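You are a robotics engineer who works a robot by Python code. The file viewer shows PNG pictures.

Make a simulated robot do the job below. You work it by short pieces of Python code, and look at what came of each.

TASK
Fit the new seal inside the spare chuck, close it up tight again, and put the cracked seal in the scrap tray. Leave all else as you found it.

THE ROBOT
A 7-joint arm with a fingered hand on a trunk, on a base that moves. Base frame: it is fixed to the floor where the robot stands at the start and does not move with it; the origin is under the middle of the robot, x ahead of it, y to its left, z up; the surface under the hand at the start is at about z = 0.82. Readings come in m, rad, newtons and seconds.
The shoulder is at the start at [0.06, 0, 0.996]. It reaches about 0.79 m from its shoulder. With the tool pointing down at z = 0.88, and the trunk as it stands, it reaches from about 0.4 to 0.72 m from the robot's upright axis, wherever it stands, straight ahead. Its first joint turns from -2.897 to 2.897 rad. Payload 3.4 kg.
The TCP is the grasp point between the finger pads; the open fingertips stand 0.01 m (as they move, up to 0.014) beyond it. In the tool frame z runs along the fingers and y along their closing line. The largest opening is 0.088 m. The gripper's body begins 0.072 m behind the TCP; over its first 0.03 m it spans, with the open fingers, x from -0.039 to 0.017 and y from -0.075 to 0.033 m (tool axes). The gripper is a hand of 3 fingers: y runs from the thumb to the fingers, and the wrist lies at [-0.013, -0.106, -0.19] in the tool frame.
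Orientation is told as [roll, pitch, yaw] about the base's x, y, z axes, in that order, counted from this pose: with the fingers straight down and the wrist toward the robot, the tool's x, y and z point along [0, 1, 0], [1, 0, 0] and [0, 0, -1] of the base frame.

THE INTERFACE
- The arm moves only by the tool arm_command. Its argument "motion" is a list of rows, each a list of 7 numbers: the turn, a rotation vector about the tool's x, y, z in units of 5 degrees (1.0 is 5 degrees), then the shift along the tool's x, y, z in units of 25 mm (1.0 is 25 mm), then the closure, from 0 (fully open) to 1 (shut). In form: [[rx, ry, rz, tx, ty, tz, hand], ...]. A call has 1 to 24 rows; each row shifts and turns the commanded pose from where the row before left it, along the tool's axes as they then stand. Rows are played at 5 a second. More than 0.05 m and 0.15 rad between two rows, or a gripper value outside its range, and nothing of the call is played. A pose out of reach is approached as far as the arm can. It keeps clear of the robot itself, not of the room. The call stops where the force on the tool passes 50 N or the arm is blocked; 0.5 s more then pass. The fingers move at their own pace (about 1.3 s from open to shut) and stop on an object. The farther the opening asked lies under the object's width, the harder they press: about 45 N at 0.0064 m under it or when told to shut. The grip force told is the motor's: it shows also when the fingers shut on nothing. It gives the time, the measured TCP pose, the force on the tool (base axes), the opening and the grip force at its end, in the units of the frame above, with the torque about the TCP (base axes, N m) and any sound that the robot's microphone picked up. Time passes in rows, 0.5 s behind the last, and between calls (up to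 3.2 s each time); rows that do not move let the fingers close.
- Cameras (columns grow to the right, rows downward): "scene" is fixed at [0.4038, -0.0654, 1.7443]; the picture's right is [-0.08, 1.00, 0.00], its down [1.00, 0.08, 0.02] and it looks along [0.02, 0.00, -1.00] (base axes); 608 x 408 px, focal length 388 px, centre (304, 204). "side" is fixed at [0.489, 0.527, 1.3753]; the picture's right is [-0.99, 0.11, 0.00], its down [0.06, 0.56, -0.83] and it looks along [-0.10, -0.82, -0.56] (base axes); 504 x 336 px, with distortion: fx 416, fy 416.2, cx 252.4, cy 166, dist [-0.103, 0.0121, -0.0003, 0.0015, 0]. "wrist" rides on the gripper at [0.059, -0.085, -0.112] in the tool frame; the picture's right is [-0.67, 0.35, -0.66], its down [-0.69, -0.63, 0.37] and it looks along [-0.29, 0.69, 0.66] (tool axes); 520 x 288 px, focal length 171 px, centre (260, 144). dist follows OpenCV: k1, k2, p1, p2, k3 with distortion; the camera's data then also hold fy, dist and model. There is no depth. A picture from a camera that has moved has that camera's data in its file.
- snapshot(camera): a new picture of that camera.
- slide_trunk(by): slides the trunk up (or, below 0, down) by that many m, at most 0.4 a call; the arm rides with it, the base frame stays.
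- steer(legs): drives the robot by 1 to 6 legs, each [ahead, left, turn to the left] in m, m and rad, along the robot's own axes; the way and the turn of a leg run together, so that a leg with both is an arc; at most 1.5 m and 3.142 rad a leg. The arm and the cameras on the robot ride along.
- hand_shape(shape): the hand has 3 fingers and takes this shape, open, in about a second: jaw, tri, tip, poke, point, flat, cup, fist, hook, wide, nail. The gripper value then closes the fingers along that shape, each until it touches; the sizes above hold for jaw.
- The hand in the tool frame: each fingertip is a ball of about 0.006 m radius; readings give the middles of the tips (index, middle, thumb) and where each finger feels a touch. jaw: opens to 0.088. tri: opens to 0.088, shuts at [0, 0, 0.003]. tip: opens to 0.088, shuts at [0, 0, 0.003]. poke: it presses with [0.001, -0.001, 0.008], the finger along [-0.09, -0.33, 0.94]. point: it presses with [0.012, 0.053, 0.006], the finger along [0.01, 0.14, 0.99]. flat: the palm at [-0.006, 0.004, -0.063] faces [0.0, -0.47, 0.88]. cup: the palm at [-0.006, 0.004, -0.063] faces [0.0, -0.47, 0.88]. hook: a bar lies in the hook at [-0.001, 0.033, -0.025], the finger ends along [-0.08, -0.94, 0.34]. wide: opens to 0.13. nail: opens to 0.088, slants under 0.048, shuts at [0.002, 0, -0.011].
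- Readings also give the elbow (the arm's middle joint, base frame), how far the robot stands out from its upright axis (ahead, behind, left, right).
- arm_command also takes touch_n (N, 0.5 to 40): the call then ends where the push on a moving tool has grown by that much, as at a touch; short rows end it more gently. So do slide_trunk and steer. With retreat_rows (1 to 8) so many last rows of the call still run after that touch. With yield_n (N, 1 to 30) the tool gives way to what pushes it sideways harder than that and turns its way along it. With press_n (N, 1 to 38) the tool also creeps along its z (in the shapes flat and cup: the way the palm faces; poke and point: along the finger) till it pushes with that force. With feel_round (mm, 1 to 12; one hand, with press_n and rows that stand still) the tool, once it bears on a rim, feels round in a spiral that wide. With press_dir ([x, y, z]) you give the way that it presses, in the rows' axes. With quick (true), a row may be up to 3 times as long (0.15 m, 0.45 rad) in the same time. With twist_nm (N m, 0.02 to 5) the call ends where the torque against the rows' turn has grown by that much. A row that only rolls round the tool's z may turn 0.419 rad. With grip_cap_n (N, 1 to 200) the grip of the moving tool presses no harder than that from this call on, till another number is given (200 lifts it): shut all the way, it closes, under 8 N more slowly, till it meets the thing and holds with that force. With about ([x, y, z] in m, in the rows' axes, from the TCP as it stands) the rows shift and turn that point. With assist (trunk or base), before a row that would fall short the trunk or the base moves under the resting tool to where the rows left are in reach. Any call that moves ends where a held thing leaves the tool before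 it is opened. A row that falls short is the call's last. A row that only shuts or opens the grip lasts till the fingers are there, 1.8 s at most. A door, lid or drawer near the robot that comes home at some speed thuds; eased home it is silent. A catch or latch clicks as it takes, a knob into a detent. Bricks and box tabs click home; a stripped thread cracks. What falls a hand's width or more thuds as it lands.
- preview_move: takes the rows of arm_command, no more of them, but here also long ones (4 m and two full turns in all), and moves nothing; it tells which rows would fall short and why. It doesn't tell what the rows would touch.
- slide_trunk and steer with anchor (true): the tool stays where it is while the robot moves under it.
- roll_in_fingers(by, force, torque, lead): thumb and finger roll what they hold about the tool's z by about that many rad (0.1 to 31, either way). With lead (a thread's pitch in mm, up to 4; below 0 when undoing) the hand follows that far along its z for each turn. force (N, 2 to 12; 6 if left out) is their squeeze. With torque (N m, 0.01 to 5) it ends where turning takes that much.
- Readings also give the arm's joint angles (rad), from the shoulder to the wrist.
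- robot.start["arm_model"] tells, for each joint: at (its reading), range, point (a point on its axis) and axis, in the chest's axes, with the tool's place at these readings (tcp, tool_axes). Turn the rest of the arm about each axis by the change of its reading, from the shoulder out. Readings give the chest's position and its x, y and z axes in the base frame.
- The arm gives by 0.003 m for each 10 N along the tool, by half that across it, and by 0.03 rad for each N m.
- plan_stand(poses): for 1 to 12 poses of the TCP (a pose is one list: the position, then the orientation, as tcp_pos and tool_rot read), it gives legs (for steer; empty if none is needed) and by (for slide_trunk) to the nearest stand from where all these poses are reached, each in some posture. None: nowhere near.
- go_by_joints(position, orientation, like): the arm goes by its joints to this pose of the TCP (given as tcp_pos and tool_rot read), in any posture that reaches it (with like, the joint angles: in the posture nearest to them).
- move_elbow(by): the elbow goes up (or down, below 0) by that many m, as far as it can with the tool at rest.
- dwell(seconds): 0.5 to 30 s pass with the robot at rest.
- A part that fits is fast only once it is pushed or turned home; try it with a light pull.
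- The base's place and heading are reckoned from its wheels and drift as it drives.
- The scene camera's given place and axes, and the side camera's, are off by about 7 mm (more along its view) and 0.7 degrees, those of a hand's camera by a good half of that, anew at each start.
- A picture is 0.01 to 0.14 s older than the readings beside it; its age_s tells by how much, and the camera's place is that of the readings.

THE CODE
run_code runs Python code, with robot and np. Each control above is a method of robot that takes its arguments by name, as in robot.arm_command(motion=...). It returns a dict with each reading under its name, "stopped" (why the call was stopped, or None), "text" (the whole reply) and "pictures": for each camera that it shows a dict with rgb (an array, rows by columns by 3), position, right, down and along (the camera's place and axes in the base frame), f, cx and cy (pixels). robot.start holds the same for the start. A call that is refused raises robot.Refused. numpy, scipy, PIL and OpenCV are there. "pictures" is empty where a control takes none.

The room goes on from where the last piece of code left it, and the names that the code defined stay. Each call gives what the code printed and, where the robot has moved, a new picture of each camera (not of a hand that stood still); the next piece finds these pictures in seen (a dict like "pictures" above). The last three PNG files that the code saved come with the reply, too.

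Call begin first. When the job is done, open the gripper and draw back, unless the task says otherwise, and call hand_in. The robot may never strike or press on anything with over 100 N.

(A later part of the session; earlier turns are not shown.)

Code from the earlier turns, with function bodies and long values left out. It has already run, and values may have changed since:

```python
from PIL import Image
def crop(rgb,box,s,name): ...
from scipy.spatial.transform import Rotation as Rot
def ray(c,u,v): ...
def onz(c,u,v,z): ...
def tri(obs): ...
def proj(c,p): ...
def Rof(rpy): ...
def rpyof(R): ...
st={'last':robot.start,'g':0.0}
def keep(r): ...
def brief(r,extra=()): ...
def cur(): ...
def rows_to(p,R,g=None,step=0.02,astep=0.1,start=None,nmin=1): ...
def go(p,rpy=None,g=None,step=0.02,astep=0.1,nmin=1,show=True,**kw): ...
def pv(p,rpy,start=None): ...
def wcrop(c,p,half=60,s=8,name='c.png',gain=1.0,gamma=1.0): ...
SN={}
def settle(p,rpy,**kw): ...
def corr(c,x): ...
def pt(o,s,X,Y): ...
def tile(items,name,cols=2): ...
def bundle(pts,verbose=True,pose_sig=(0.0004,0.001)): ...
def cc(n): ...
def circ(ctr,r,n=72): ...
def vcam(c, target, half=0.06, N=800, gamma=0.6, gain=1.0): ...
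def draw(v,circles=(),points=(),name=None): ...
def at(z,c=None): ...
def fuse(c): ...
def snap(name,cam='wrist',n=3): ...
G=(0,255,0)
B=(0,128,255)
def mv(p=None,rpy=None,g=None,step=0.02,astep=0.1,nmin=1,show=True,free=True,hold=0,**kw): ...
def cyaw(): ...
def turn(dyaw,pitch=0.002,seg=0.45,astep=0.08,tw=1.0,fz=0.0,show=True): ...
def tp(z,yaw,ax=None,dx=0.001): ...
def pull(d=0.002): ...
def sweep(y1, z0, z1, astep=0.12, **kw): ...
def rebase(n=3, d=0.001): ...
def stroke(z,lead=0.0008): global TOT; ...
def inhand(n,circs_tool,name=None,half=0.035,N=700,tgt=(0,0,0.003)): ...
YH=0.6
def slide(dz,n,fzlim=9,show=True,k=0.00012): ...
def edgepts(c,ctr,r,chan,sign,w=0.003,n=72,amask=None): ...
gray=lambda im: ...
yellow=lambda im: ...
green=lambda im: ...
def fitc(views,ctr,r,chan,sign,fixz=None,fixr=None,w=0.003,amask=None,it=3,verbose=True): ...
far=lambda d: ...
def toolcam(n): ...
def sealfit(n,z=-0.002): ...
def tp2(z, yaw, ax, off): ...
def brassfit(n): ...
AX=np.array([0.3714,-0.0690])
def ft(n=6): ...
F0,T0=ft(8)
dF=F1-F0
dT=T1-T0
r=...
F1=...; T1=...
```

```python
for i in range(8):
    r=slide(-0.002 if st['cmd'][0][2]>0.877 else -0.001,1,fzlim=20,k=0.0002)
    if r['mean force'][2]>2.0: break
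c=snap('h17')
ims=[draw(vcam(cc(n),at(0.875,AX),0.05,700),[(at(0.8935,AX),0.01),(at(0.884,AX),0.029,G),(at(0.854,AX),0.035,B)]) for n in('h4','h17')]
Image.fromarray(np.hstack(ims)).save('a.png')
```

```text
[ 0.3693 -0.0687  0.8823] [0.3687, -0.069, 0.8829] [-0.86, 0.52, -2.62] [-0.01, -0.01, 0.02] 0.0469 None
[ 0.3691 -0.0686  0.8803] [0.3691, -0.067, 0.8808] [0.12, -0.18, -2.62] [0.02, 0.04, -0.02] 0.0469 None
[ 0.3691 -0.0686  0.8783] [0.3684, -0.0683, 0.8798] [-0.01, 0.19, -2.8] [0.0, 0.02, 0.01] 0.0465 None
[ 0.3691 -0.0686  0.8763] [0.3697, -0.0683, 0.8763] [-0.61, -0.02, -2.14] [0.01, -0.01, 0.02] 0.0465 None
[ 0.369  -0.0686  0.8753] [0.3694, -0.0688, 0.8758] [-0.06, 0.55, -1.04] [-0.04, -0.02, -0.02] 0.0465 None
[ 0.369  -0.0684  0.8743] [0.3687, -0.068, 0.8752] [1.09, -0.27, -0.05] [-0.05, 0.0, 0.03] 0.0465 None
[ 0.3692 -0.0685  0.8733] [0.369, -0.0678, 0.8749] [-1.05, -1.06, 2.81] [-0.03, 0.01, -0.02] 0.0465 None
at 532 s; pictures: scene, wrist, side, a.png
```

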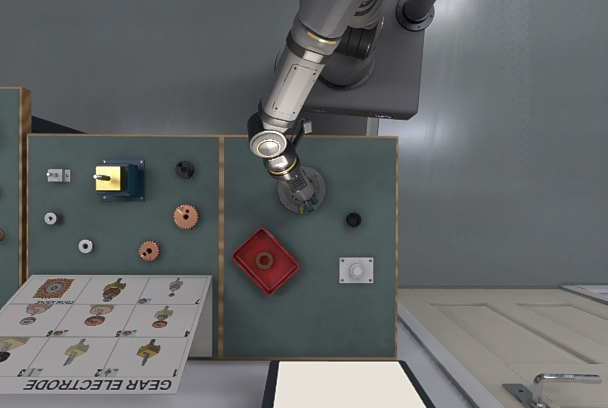

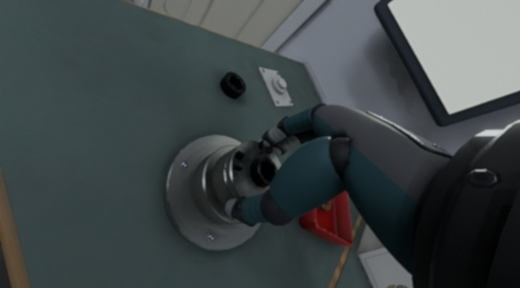

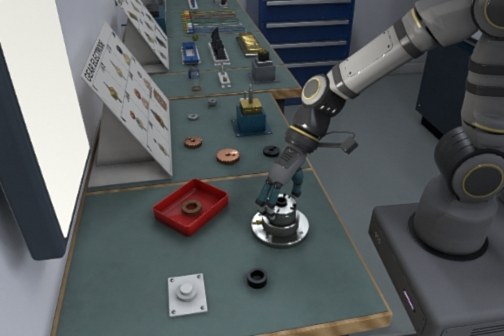

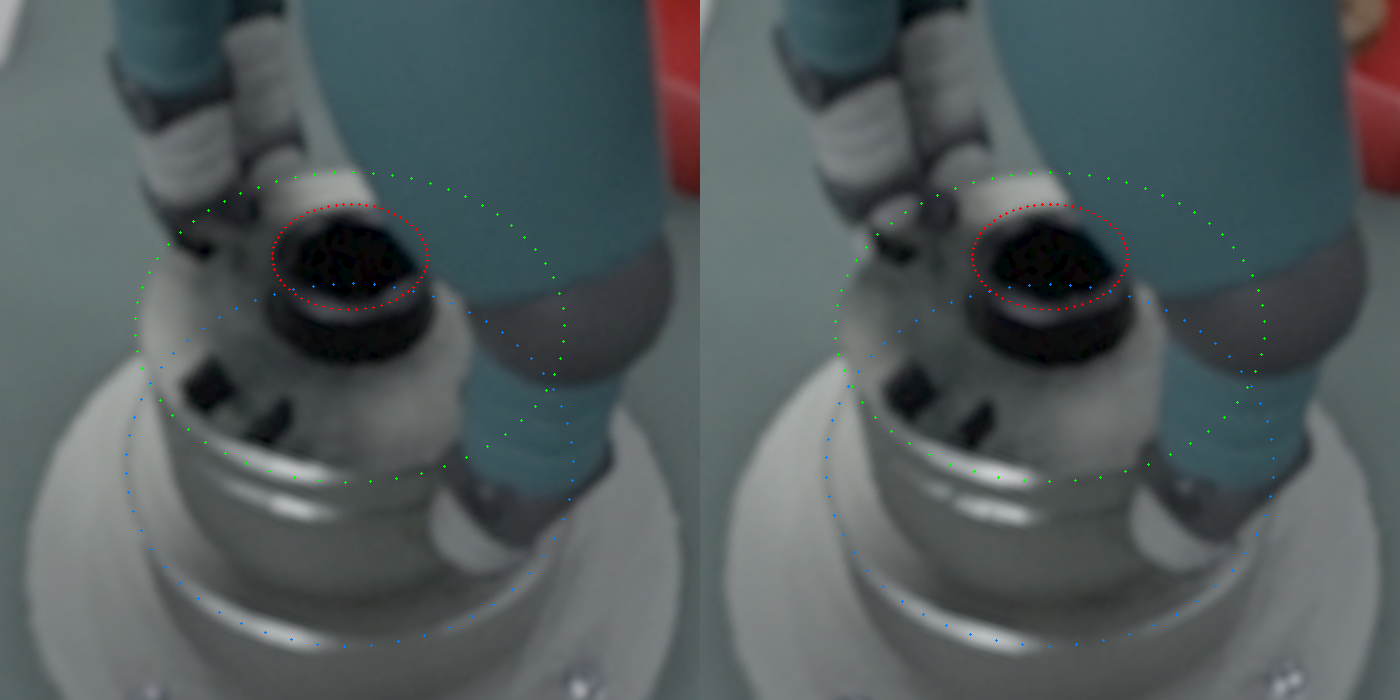

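```python
r=mv(st['cmd'][0]+[0,0,0.001],g=0.1,hold=3,free=False)
r=mv(st['cmd'][0]+[0,0,0.045],step=0.008,hold=2)
c=snap('h18')
NUT=np.array([0.433,0.0585])
r=mv([0.42,0.03,0.92],[0,0,YH],g=0.4,show=False)
r=mv(tp(0.872,YH,NUT,0.003),[0,0,YH],step=0.01,hold=2)
c=snap('n6')
r=mv(tp(0.855,YH,NUT,0.003),[0,0,YH],step=0.006,show=False)
rebase(4)
c=snap('n7')
for n in('n4','n5','n6','n7'): x=fitc([n],at(0.835,NUT),0.016,gray,1,fixz=0.835,w=0.004,amask=lambda d:d<0.0)
ims=[draw(vcam(cc('h18'),at(0.875,AX),0.042,600),[(at(0.884,AX),0.029)])]+[draw(vcam(cc(n),at(0.83,NUT),0.03,600),[(at(0.835,NUT),0.0105),(at(0.835,NUT),0.016,G),(at(0.8195,NUT),0.016,B)]) for n in('n5','n6','n7')]
Image.fromarray(np.vstack([np.hstack(ims[:2]),np.hstack(ims[2:])])).save('a.png')
```

```text
{'time': 533.1, 'stopped': None, 'tcp_pos': [0.3704, -0.0677, 0.8743], 'tool_rot': [-0.002, 0.0, 0.606], 'ft_force': [0.9, 0.1, -0.1], 'ft_torque': [0.02, -0.03, 0.05], 'finger_gap': 0.081, 'gripper_force': 0.0}
{'time': 534.8, 'stopped': None, 'tcp_pos': [0.3695, -0.0679, 0.9201], 'tool_rot': [-0.002, 0.0, 0.606], 'ft_force': [-0.5, 0.5, 0.0], 'ft_torque': [-0.04, -0.01, 0.02], 'finger_gap': 0.0812, 'gripper_force': 0.0}
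{'time': 538.2, 'stopped': None, 'tcp_pos': [0.4311, 0.0607, 0.872], 'tool_rot': [-0.003, 0.002, 0.595], 'ft_force': [0.9, -0.5, -0.2], 'ft_torque': [-0.02, 0.01, 0.02], 'finger_gap': 0.0542, 'gripper_force': 0.2}
rebase [-0.0003  0.0001 -0.0003] [-0.0035 -0.0005 -0.0024]
['n4'] [0.4306 0.0594 0.835  0.0153] n 33 med 0.41 mm
['n5'] [0.4349 0.0573 0.835  0.0163] n 36 med 0.16 mm
['n6'] [0.4331 0.058  0.835  0.0167] n 34 med 0.01 mm
['n7'] [0.4336 0.0585 0.835  0.0164] n 36 med 0.19 mm
at 541 s; pictures: scene, wrist, side, a.png
```

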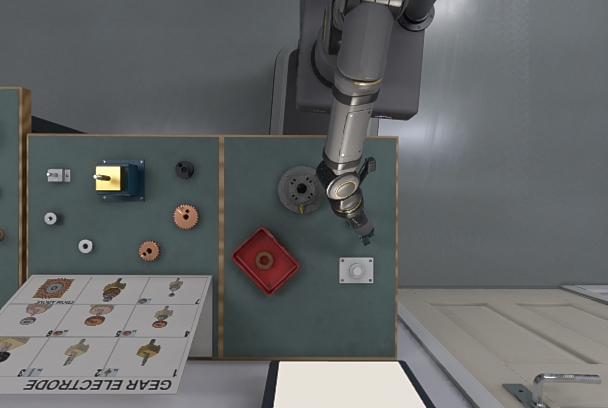

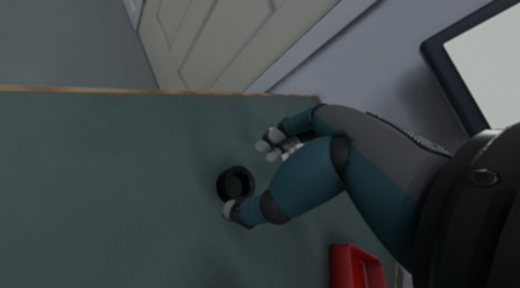

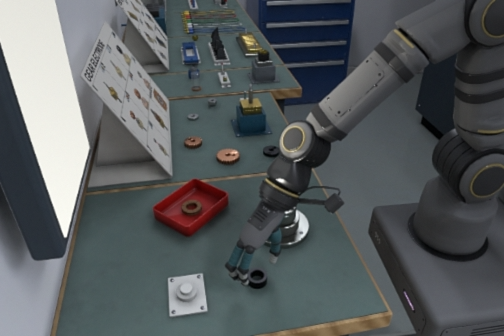

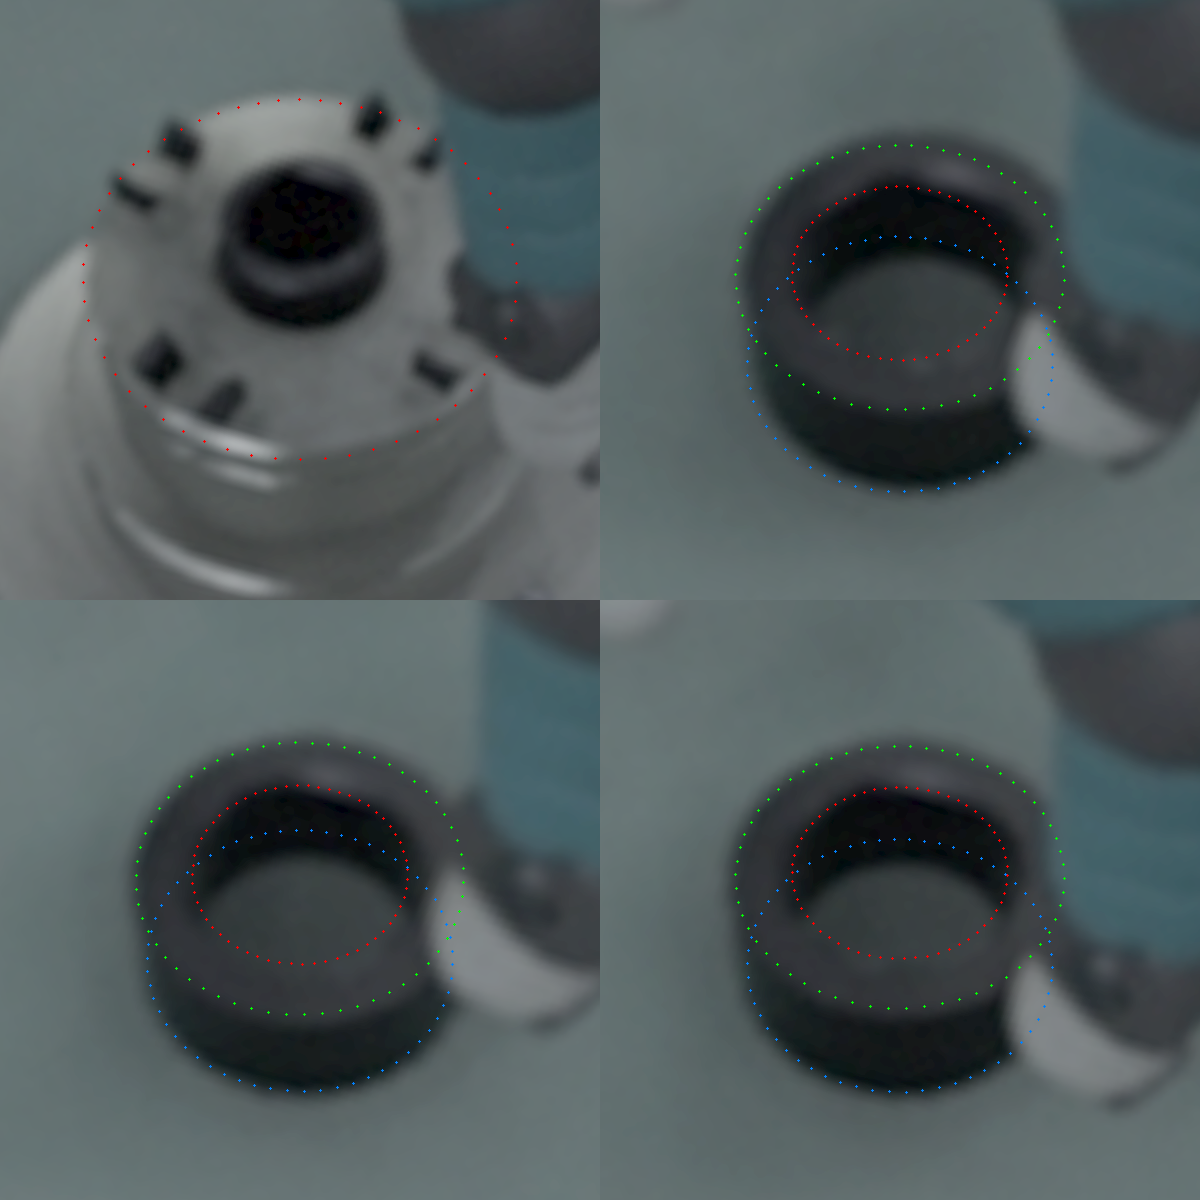

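```python
NUT=np.array([0.4333,0.0582])
r=mv(tp2(0.8315,YH,NUT,(0.0,-0.0022)),[0,0,YH],step=0.003,touch_n=3,hold=1)
r=mv(g=1.0,grip_cap_n=12,hold=6,free=False); print(r['fingertips'],r.get('mean force'))
NZ=st['cmd'][0][2]
c=snap('n8')
r=mv(st['cmd'][0]+[0,0,0.01],step=0.002,hold=1,free=False,show=False)
r=mv(st['cmd'][0]+[0,0,0.04],step=0.008,hold=2)
c=snap('n9')
def nutfit(n,z=0.0035):
    a=fitc([toolcam(n)],[0.0,-0.002,z],0.016,gray,1,fixz=z,fixr=0.0163,w=0.004,amask=lambda d:d<0.3)
    b=fitc([toolcam(n)],[0.0,-0.002,z-0.0155],0.016,gray,1,fixz=z-0.0155,fixr=0.016,w=0.004,amask=lambda d:d>0.3)
    return a,b
for n in('n8','n9'): a,b=nutfit(n)
ims=[draw(vcam(toolcam(n),[0,0,0],0.03,700),[([0.0,-0.0022,0.0035],0.0105),([0.0,-0.0022,0.0035],0.016),([0.0,-0.0022,-0.012],0.016,G)]) for n in('n8','n9')]
Image.fromarray(np.hstack(ims)).save('a.png')
```

```text
{'time': 543.3, 'stopped': None, 'tcp_pos': [0.4326, 0.0605, 0.8323], 'tool_rot': [0.003, -0.004, 0.598], 'ft_force': [-0.2, -0.3, 0.2], 'ft_torque': [0.0, 0.0, 0.04], 'finger_gap': 0.0542, 'gripper_force': 0.1}
{'time': 546.2, 'stopped': None, 'tcp_pos': [0.4326, 0.0604, 0.8322], 'tool_rot': [0.003, -0.004, 0.598], 'ft_force': [1.0, -0.1, -0.3], 'ft_torque': [0.04, 0.0, 0.01], 'finger_gap': 0.0267, 'gripper_force': 11.8, 'touch': [[0.004, 0.0139, 0.0029], [-0.0081, 0.0145, 0.0031], [0.0003, -0.0185, 0.0019]]}
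[[0.0054, 0.0174, 0.0027], [-0.0091, 0.0184, 0.003], [-0.0002, -0.023, 0.0022]] [-0.01, 0.14, 0.15]
{'time': 549.4, 'stopped': None, 'tcp_pos': [0.4323, 0.0596, 0.8844], 'tool_rot': [0.002, -0.004, 0.598], 'ft_force': [-0.2, 1.2, -0.5], 'ft_torque': [0.0, -0.01, -0.01], 'finger_gap': 0.0262, 'gripper_force': 12.3, 'touch': [[0.0044, 0.014, 0.0041], [-0.0082, 0.0138, 0.0029], [0.0001, -0.0188, 0.0034]]}
 [-0.0002 -0.0024  0.0035  0.0163] n 24 med 0.19 mm
 [-0.001  -0.0017 -0.012   0.016 ] n 21 med 0.19 mm
 [-0.0005 -0.0027  0.0035  0.0163] n 25 med 0.16 mm
 [-0.0012 -0.0021 -0.012   0.016 ] n 19 med 0.03 mm
at 549 s; pictures: scene, wrist, side, a.png
```

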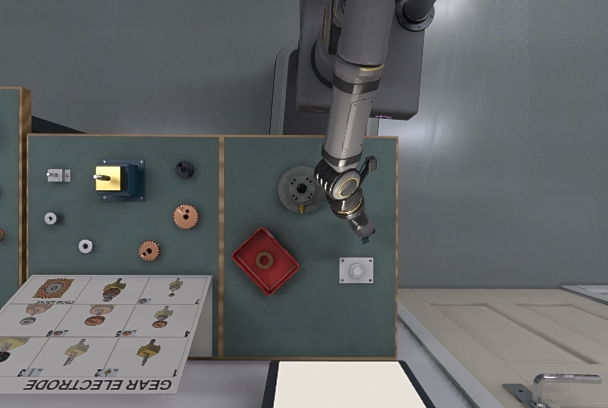

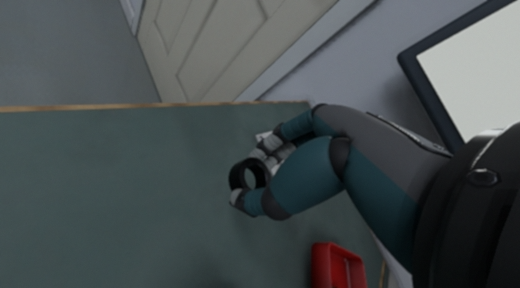

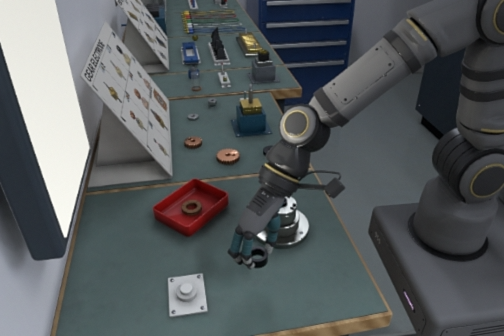

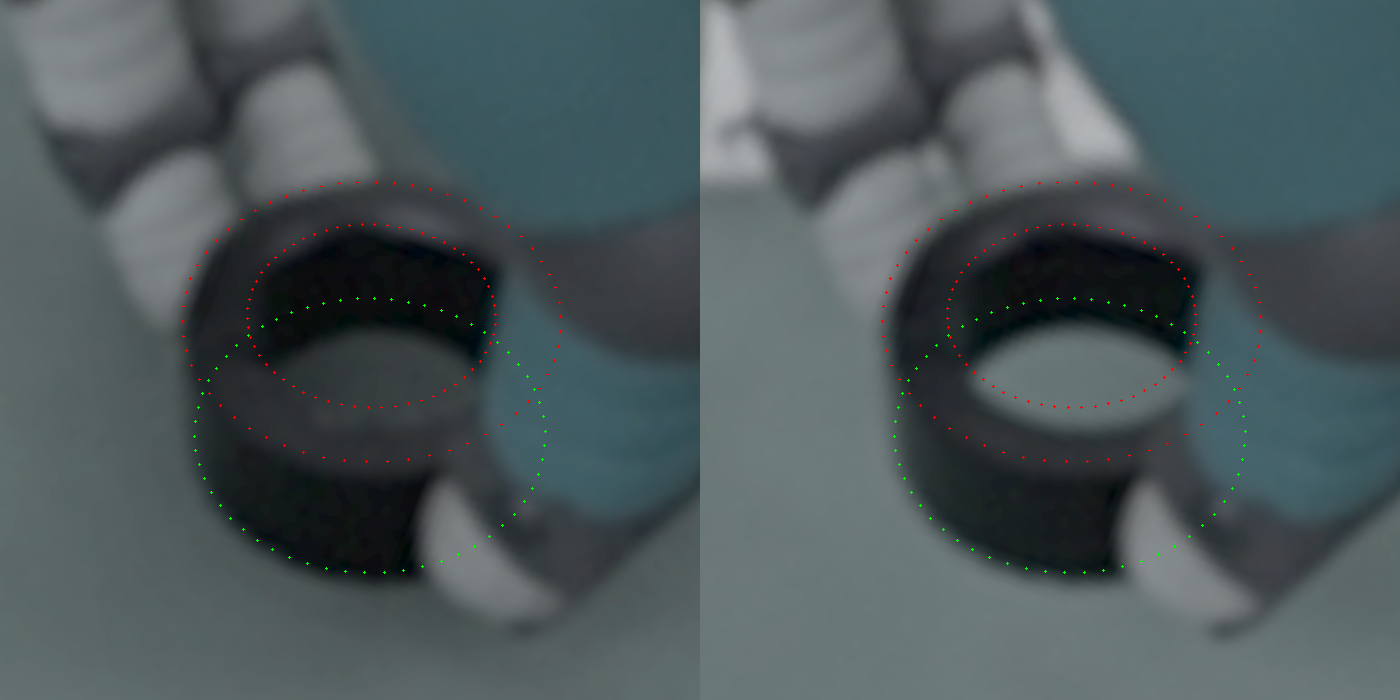

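```python
AX=np.array([0.3713,-0.0692]); OFF=(-0.0009,-0.0025)
r=mv([0.425,0.04,0.925],[0,0,YH],step=0.012,show=False)
r=mv(tp2(0.925,YH,AX,OFF),[0,0,YH],step=0.012,hold=1,show=False)
r=mv(tp2(0.914,YH,AX,OFF),[0,0,YH],step=0.004,hold=1,show=False)
rebase(5)
r=mv(tp2(0.910,YH,AX,OFF),[0,0,YH],step=0.002,hold=2,free=False)
c=snap('n10'); F0,T0=ft(4); print(F0,T0)
r=mv(tp2(0.896,YH,AX,OFF),[0,0,YH],step=0.0008,touch_n=2.5,hold=2,free=False); print(r.get('mean force'))
c=snap('n11')
ims=[draw(vcam(cc(n),at(0.895,AX),0.033,700),[(at(0.893,AX),0.01),(at(0.884,AX),0.029,G)]) for n in('n10','n11')]
Image.fromarray(np.hstack(ims)).save('a.png')
```

```text
rebase [ 0.0007  0.0002 -0.    ] [ 0.0034 -0.0003  0.004 ]
{'time': 558.3, 'stopped': None, 'tcp_pos': [0.37, -0.0663, 0.9105], 'tool_rot': [-0.006, 0.0, 0.594], 'ft_force': [-0.5, 0.5, -0.2], 'ft_torque': [-0.01, 0.0, 0.02], 'finger_gap': 0.0259, 'gripper_force': 12.0, 'touch': [[0.004, 0.0137, 0.0045], [-0.0079, 0.0137, 0.003], [-0.0006, -0.0198, 0.0032]]}
[-0.0575  0.135  -0.6075] [ 0.    -0.01   0.005]
{'time': 563.4, 'stopped': "stopped in row 13: the force on the tool changed by as much as was asked; the commanded pose now lies on the row's line, as far along as the tool got", 'tcp_pos': [0.3718, -0.0656, 0.903], 'tool_rot': [-0.006, 0.0, 0.594], 'ft_force': [1.1, 0.6, 0.0], 'ft_torque': [0.0, -0.02, -0.03], 'finger_gap': 0.026, 'gripper_force': 12.2, 'touch': [[0.0032, 0.0134, 0.0039], [-0.0084, 0.0141, 0.0027], [0.0007, -0.0186, 0.0031]]}
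None
at 563 s; pictures: scene, wrist, side, a.png
```

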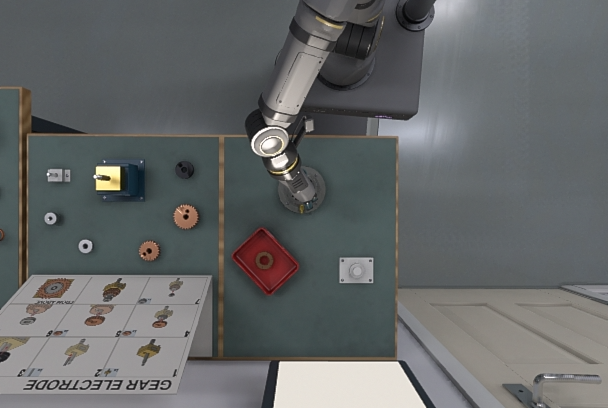

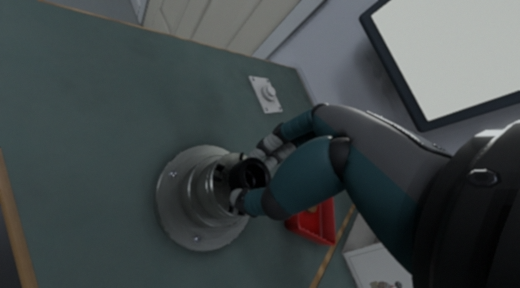

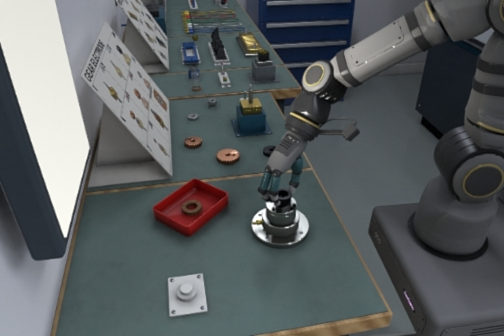

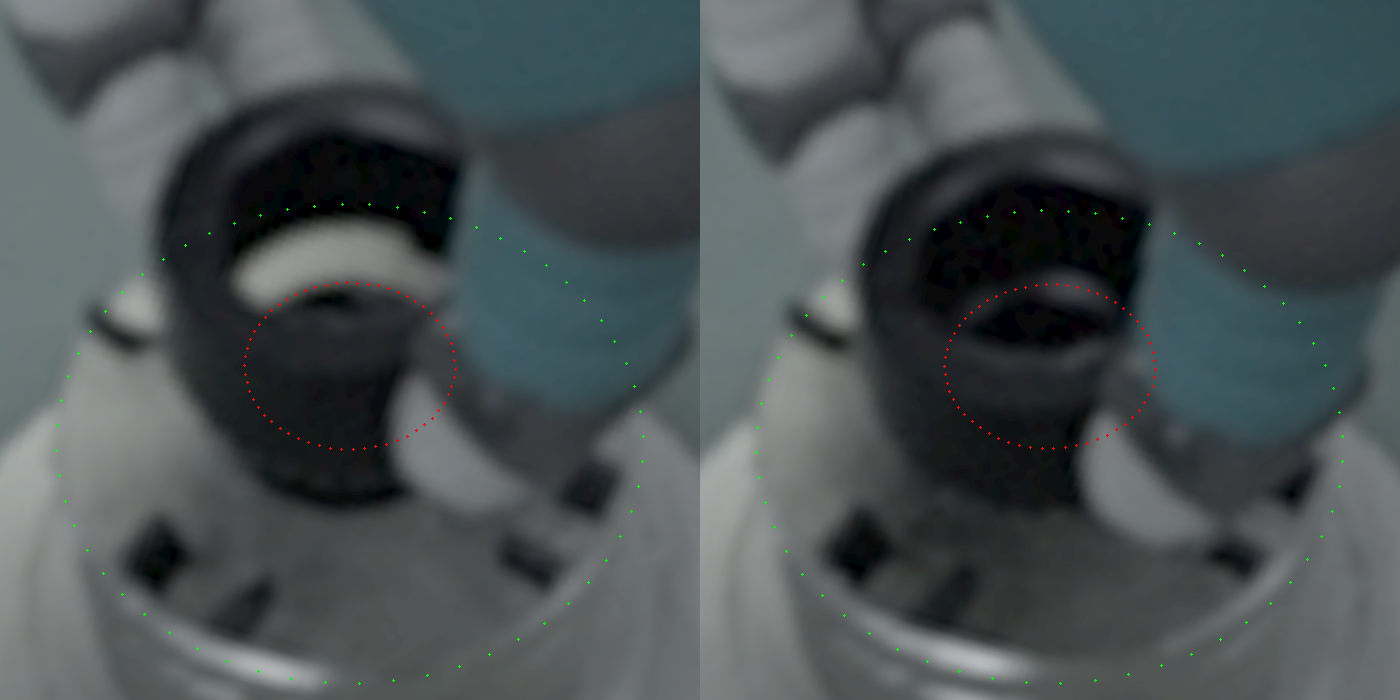

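```python
for i in range(5):
    r=slide(-0.0006,1,fzlim=20,k=0.0002)
    if r['mean force'][2]>2.5: break
F1,T1=ft(5); print(F1-F0,T1-T0)
c=snap('n12'); a,b=nutfit('n12')
ims=[draw(vcam(cc(n),at(0.895,AX),0.033,700),[(at(0.893,AX),0.01),(at(0.884,AX),0.029,G),(at(0.905,AX),0.016,B)]) for n in('u4','n12')]
Image.fromarray(np.hstack(ims)).save('a.png')
```

```text
[ 0.372  -0.0655  0.9024] [0.3717, -0.0659, 0.9025] [1.54, 1.27, 1.68] [0.03, -0.02, 0.02] 0.026 None
[ 0.3723 -0.0652  0.9018] [0.3708, -0.0653, 0.9022] [1.51, -0.19, 0.51] [-0.02, -0.05, -0.01] 0.026 None
[ 0.3726 -0.0653  0.9012] [0.3708, -0.0657, 0.902] [1.42, 0.58, -0.5] [0.0, -0.04, 0.02] 0.026 None
[ 0.3729 -0.0651  0.9006] [0.3717, -0.0672, 0.9008] [-0.04, 0.18, -0.57] [-0.02, -0.02, 0.0] 0.026 None
[ 0.3729 -0.0651  0.9   ] [0.3721, -0.0672, 0.8999] [1.07, -0.44, -0.87] [-0.02, -0.04, -0.02] 0.0256 None
[ 1.5395 -0.901   0.5455] [ 0.012  0.002 -0.023]
 [ 0.0002 -0.0027  0.0035  0.0163] n 26 med 0.19 mm
 [-0.0004 -0.0019 -0.012   0.016 ] n 27 med 0.22 mm
at 570 s; pictures: scene, wrist, side, a.png
```

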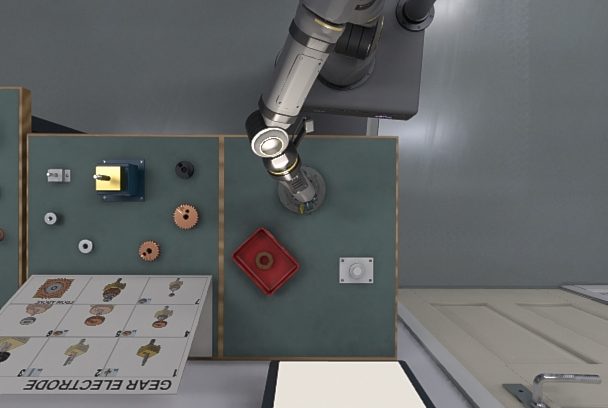

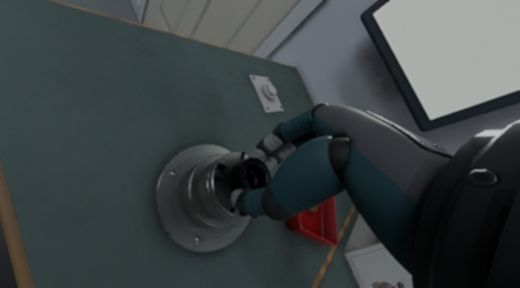

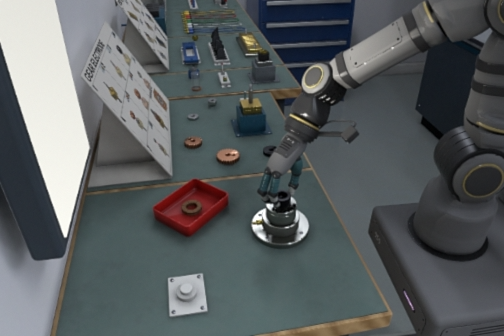

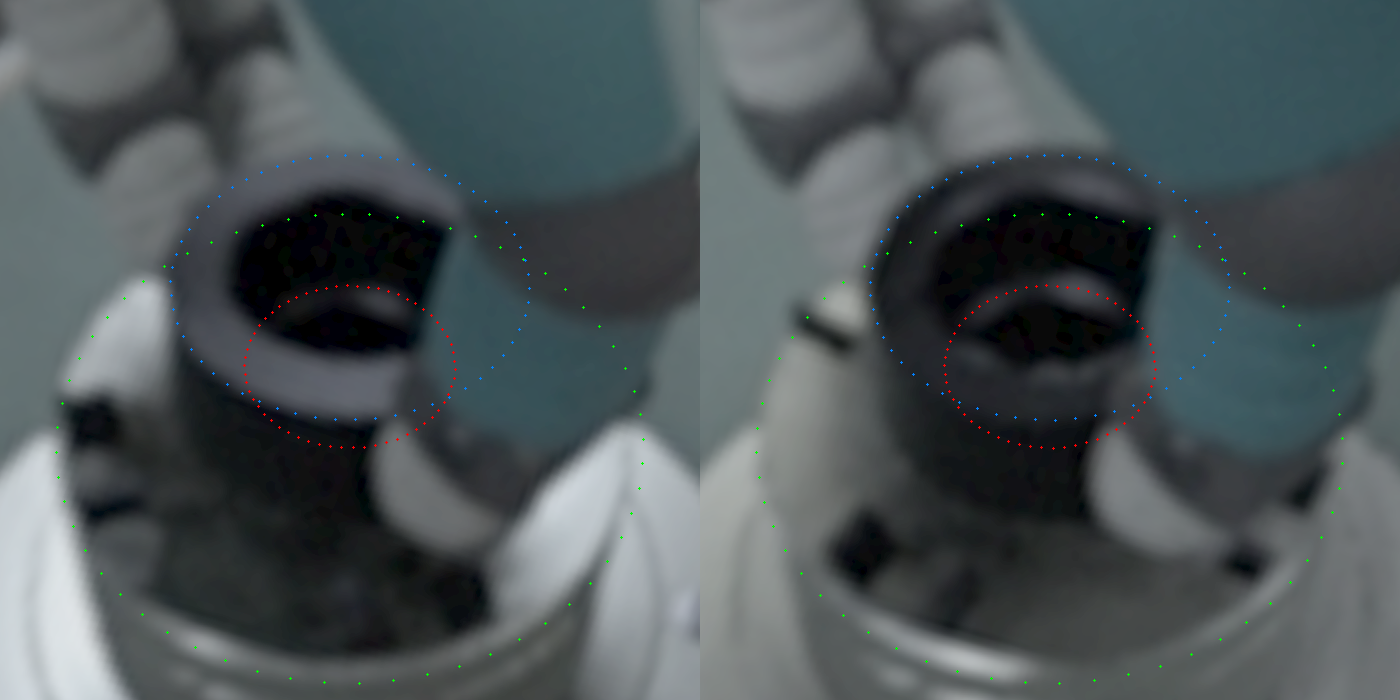

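```python
for i in range(5):
    r=slide(-0.0006,1,fzlim=20,k=0.00015)
    if r['mean force'][2]>2.0: break
F1,T1=ft(4); print(F1-F0,T1-T0)
c=snap('n13'); a,b=nutfit('n13')
print(r['fingertips'],r['touch'])
ims=[draw(vcam(cc(n),at(0.895,AX),0.033,700),[(at(0.893,AX),0.01),(at(0.884,AX),0.029,G),(at(0.904,AX),0.016,B)]) for n in('g2','n13')]
Image.fromarray(np.hstack(ims)).save('a.png')
```

```text
[ 0.3731 -0.0652  0.8994] [0.3721, -0.0671, 0.8998] [1.61, -0.44, 0.26] [0.0, -0.03, -0.01] 0.0259 None
[ 0.3734 -0.0653  0.8988] [0.3724, -0.0673, 0.8995] [0.08, 1.45, 2.39] [0.0, 0.01, 0.04] 0.0261 None
[-0.6225  1.3825  3.0925] [-0.0025  0.0075  0.0125]
 [ 0.0002 -0.0026  0.0035  0.0163] n 26 med 0.2 mm
 [-0.0006 -0.0018 -0.012   0.016 ] n 25 med 0.23 mm
[[0.0033, 0.0168, 0.004], [-0.0091, 0.0184, 0.003], [0.0003, -0.0228, 0.0032]] [[0.0029, 0.0141, 0.0039], [-0.0078, 0.0142, 0.003], [-0.0002, -0.0199, 0.0027]]
at 574 s; pictures: scene, wrist, side, a.png
```

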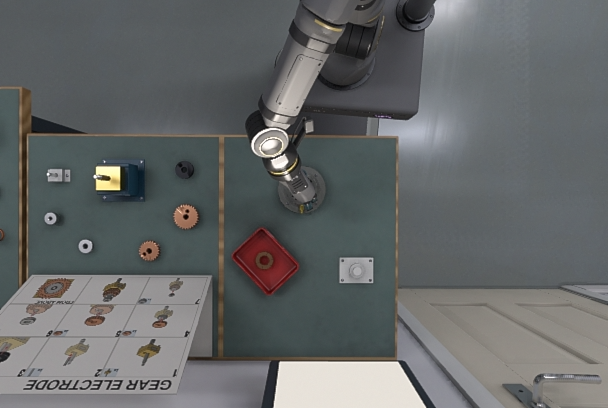

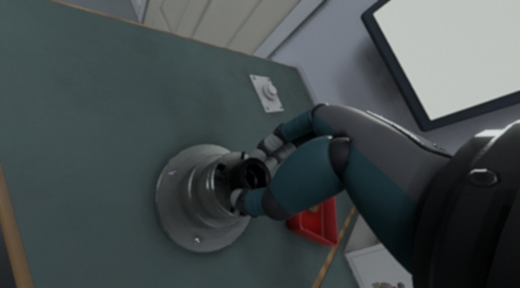

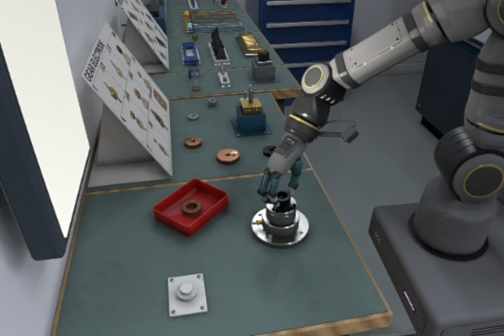

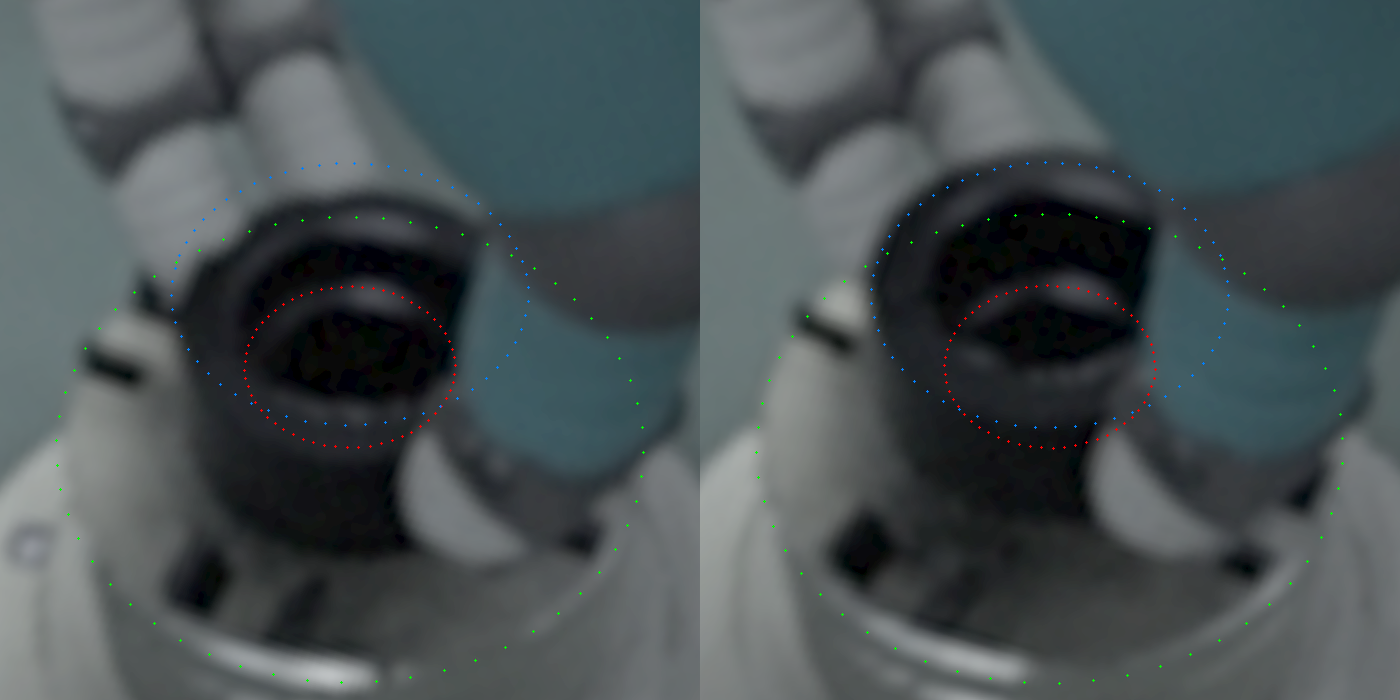

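```python
def turn2(dyaw,off,pitch=0.0,seg=0.45,astep=0.08,tw=0.5,fz=2.0,show=True,zmin=None):
    n=int(np.ceil(abs(dyaw)/seg-1e-9)); done=0.0
    for k in range(n):
        d=dyaw/n
        f=np.array(st['last'].get('mean force') or st['last']['ft_force'])
        dp=np.array([0,0,pitch*d/2/np.pi])+np.clip((f-[0,0,fz])*[0.00012,0.00012,0.0002],-0.0008,0.0008)
        p0,Ra=st['cmd']; o=np.array([off[1],off[0],0]); y0=st['last']['tool_rot'][2]
        m=int(np.ceil(abs(d)/astep)); rows=[]; s=(p0,Ra)
        for i in range(1,m+1):
            R=Rot.from_rotvec([0,0,d*i/m]).as_matrix()@Ra
            t=(p0+Ra@o-R@o+dp*i/m,R); rows+=rows_to(t[0],t[1],start=s,astep=0.149); s=t
        rows+=[[0,0,0,0,0,0,float(st['g'])]]*2
        r=keep(robot.arm_command(motion=rows,twist_nm=tw))
        st['cmd']=cur() if r['stopped'] else s
        done+=r['tool_rot'][2]-y0
        snd=[l for l in r['text'].split('\n') if 'sound' in l or 'heard' in l]
        if show: print('yaw %.2f'%r['tool_rot'][2],'z %.4f'%st['cmd'][0][2],r['tcp_pos'],'F',r.get('mean force') or r['ft_force'],'T',r['ft_torque'],'gap',r['finger_gap'],r['stopped'] or '',snd or '')
        if r['stopped']: break
    st['yaw']=cyaw()
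    return r,done
OFF=(-0.0006,-0.0024)
r,d=turn2(2.3,OFF,fz=2.0,tw=0.4)
c=snap('n14'); a,b=nutfit('n14')
if not r['stopped']:
    r,d=turn2(-2.6,OFF,pitch=0.0015,fz=2.5,tw=0.4); DOWN=-d
    c=snap('n15'); a,b=nutfit('n15')
    ims=[draw(vcam(cc(n),at(0.895,AX),0.033,700),[(at(0.893,AX),0.01),(at(0.884,AX),0.029,G),(at(0.904,AX),0.016,B)]) for n in('n14','n15')]
    Image.fromarray(np.hstack(ims)).save('a.png')
```

```text
yaw 0.97 z 0.8989 [0.3712, -0.0662, 0.8984] F [-2.42, 2.61, 1.7] T [-0.03, -0.01, -0.26] gap 0.0262  
yaw 1.36 z 0.8988 [0.366, -0.0665, 0.8997] F [-12.33, 5.76, 0.8] T [-0.01, 0.02, -0.27] gap 0.0241  
yaw 1.74 z 0.8986 [0.3641, -0.0686, 0.8986] F [-15.27, 0.83, 1.06] T [-0.05, 0.02, -0.25] gap 0.023  
yaw 2.12 z 0.8984 [0.3637, -0.0702, 0.8976] F [-14.2, -2.27, -0.16] T [0.04, -0.03, -0.14] gap 0.0208  
yaw 2.50 z 0.8980 [0.3629, -0.0736, 0.8981] F [-15.72, -5.81, 0.88] T [0.04, -0.03, -0.15] gap 0.0158  
yaw 2.89 z 0.8978 [0.3615, -0.0748, 0.8978] F [-15.25, -8.63, -1.29] T [0.05, 0.08, -0.05] gap 0.0106  
 [-0.0023 -0.0019  0.0035  0.0163] n 33 med 1.06 mm
 [-0.0064 -0.0027 -0.012   0.016 ] n 28 med 0.68 mm
yaw 2.46 z 0.8969 [0.3595, -0.0736, 0.8985] F [-17.75, -6.16, 3.59] T [0.02, 0.07, 0.03] gap 0.0106  
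yaw 2.04 z 0.8970 [0.3581, -0.07, 0.899] F [-18.48, 1.48, 3.75] T [0.02, 0.08, 0.06] gap 0.0107  
yaw 1.61 z 0.8972 [0.3594, -0.0657, 0.8973] F [-15.54, 9.7, 4.29] T [0.03, 0.02, 0.1] gap 0.011  
yaw 1.17 z 0.8974 [0.3601, -0.062, 0.8987] F [-9.73, 15.36, 1.04] T [0.07, 0.03, 0.12] gap 0.0121  
yaw 0.74 z 0.8970 [0.3617, -0.0586, 0.8968] F [-3.25, 20.94, 4.68] T [0.14, -0.09, 0.24] gap 0.0127  
yaw 0.32 z 0.8974 [0.3656, -0.0565, 0.8982] F [6.29, 25.4, 1.61] T [0.09, -0.1, 0.31] gap 0.0133  
 [-0.0025 -0.0034  0.0035  0.0163] n 27 med 0.84 mm
 [-0.0058 -0.0047 -0.012   0.016 ] n 19 med 0.49 mm
at 595 s; pictures: scene, wrist, side, a.png
```

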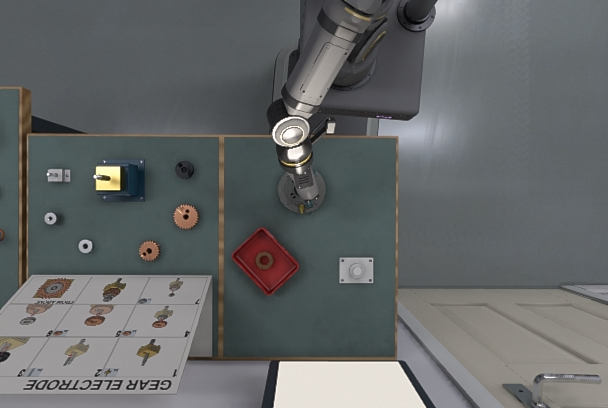

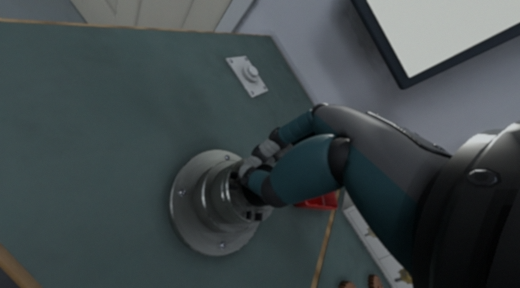

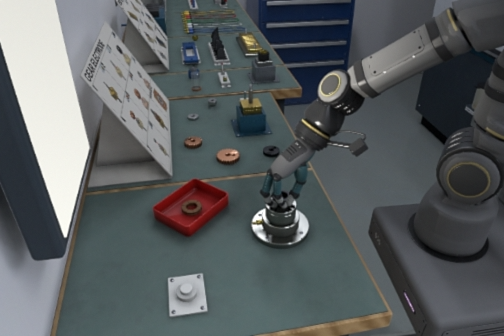

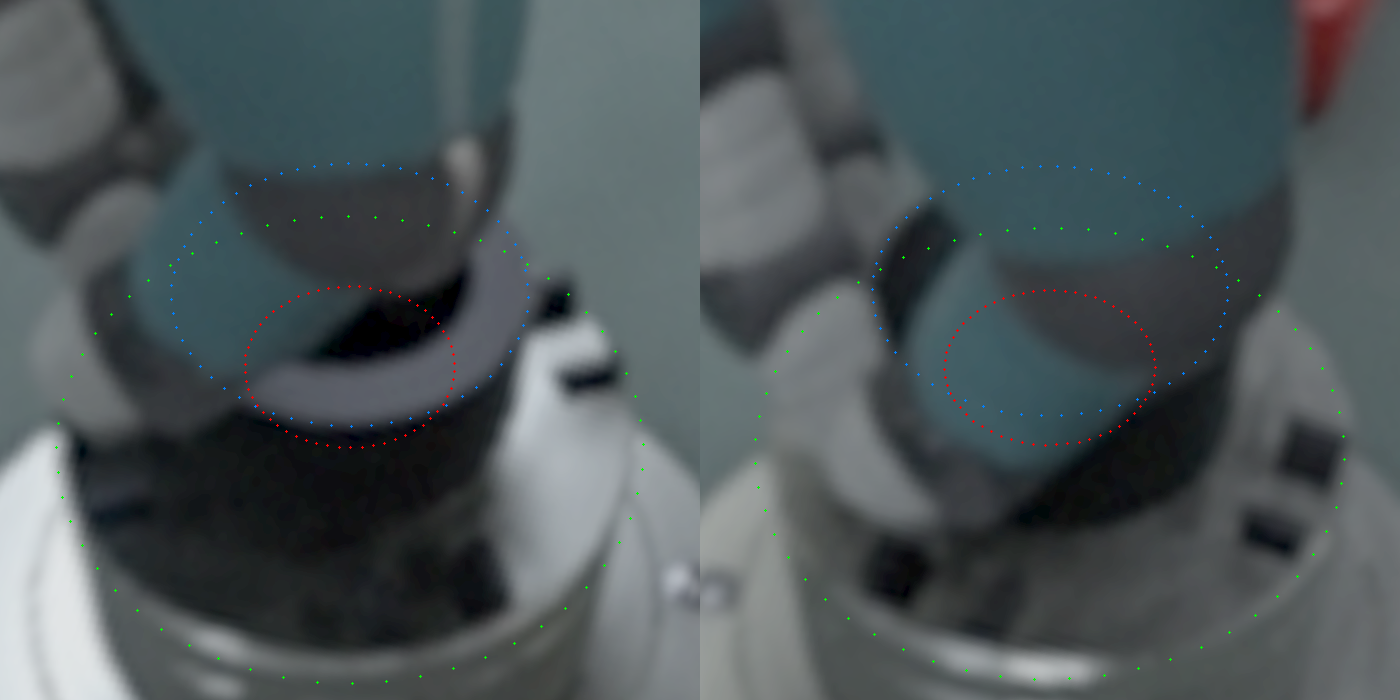

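```python
r=mv(st['cmd'][0]+[0.0005,0.003,0.0005],g=0.35,step=0.0008,hold=3,free=False); print(r['text'])
r=mv(st['cmd'][0]+[0,0,0.03],step=0.004,hold=2)
r=mv(tp(0.922,0.6,AX,0.002),[0,0,0.6],g=0.1,hold=2); c=snap('i1',n=4)
r=mv([0.43,-0.11,0.93],[0,0,0.0],hold=2); c=snap('i2',n=4)
cs=[(at(0.893,AX),0.01),(at(0.884,AX),0.029,G),(at(0.904,AX),0.016,B)]
ims=[draw(vcam(cc(n),at(0.893,AX),0.036,600),cs) for n in('i1','i2')]+[vcam(SN['d1'],at(0.885)+np.array([0.016,0,0]),0.045,600,gamma=0.7)['rgb'],vcam(snap('d10','side',n=6),at(0.885)+np.array([0.016,0,0]),0.045,600,gamma=0.7)['rgb']]
Image.fromarray(np.vstack([np.hstack(ims[:2]),np.hstack(ims[2:])])).save('a.png')
```

```text
{'time': 598.7, 'stopped': None, 'tcp_pos': [0.365, -0.0613, 0.8972], 'tool_rot': [0.003, 0.002, 0.298], 'ft_force': [-0.1, 0.1, 0.9], 'ft_torque': [0.0, -0.02, 0.0], 'finger_gap': 0.0597, 'gripper_force': 0.0}
time: 598.7
tcp_pos: [0.365, -0.0613, 0.8972]
tool_rot: [0.003, 0.002, 0.298]
ft_force: [-0.1, 0.1, 0.9]
mean force: [-0.06, 0.38, -0.1]
ft_torque: [0.0, -0.02, 0.0]
finger_gap: 0.0597
gripper_force: 0.0
shape: jaw
fingertips: [[0.0046, 0.0345, 0.0025], [-0.0102, 0.0347, 0.0036], [-0.0003, -0.0347, 0.0031]]
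joint angles: [0.644, -0.248, 0.164, 2.496, 0.927, 0.606, -1.48]
elbow: [0.0379, 0.0212, 1.2568]
joints allow a turn about the tool's z of: [0.175, -3.316]
trunk travel left (down, up): [-0.469, 0.121]
robot x, y, heading: [-0.0012, -0.0013, -0.001]
stands out: [0.426, 0.245, 0.239, 0.237]
chest position: [-0.0007, -0.0004, 0.9967]
chest axes: [[1.0, 0.0, 0.0007], [0.0, 1.0, -0.0005], [-0.0007, 0.0005, 1.0]]
{'time': 600.9, 'stopped': None, 'tcp_pos': [0.3641, -0.0621, 0.9272], 'tool_rot': [0.003, 0.002, 0.298], 'ft_force': [-0.5, 0.6, 0.5], 'ft_torque': [0.01, 0.02, -0.01], 'finger_gap': 0.0597, 'gripper_force': 0.1}
{'time': 602.3, 'stopped': None, 'tcp_pos': [0.3696, -0.069, 0.9212], 'tool_rot': [0.005, -0.004, 0.604], 'ft_force': [0.0, 0.7, 0.6], 'ft_torque': [0.0, 0.01, -0.02], 'finger_gap': 0.079, 'gripper_force': 0.2}
{'time': 604.1, 'stopped': None, 'tcp_pos': [0.4299, -0.1113, 0.9301], 'tool_rot': [0.004, -0.002, 0.001], 'ft_force': [-0.5, -0.3, -0.7], 'ft_torque': [0.02, -0.03, -0.01], 'finger_gap': 0.079, 'gripper_force': 0.1}
at 604 s; pictures: scene, wrist, side, a.png
```

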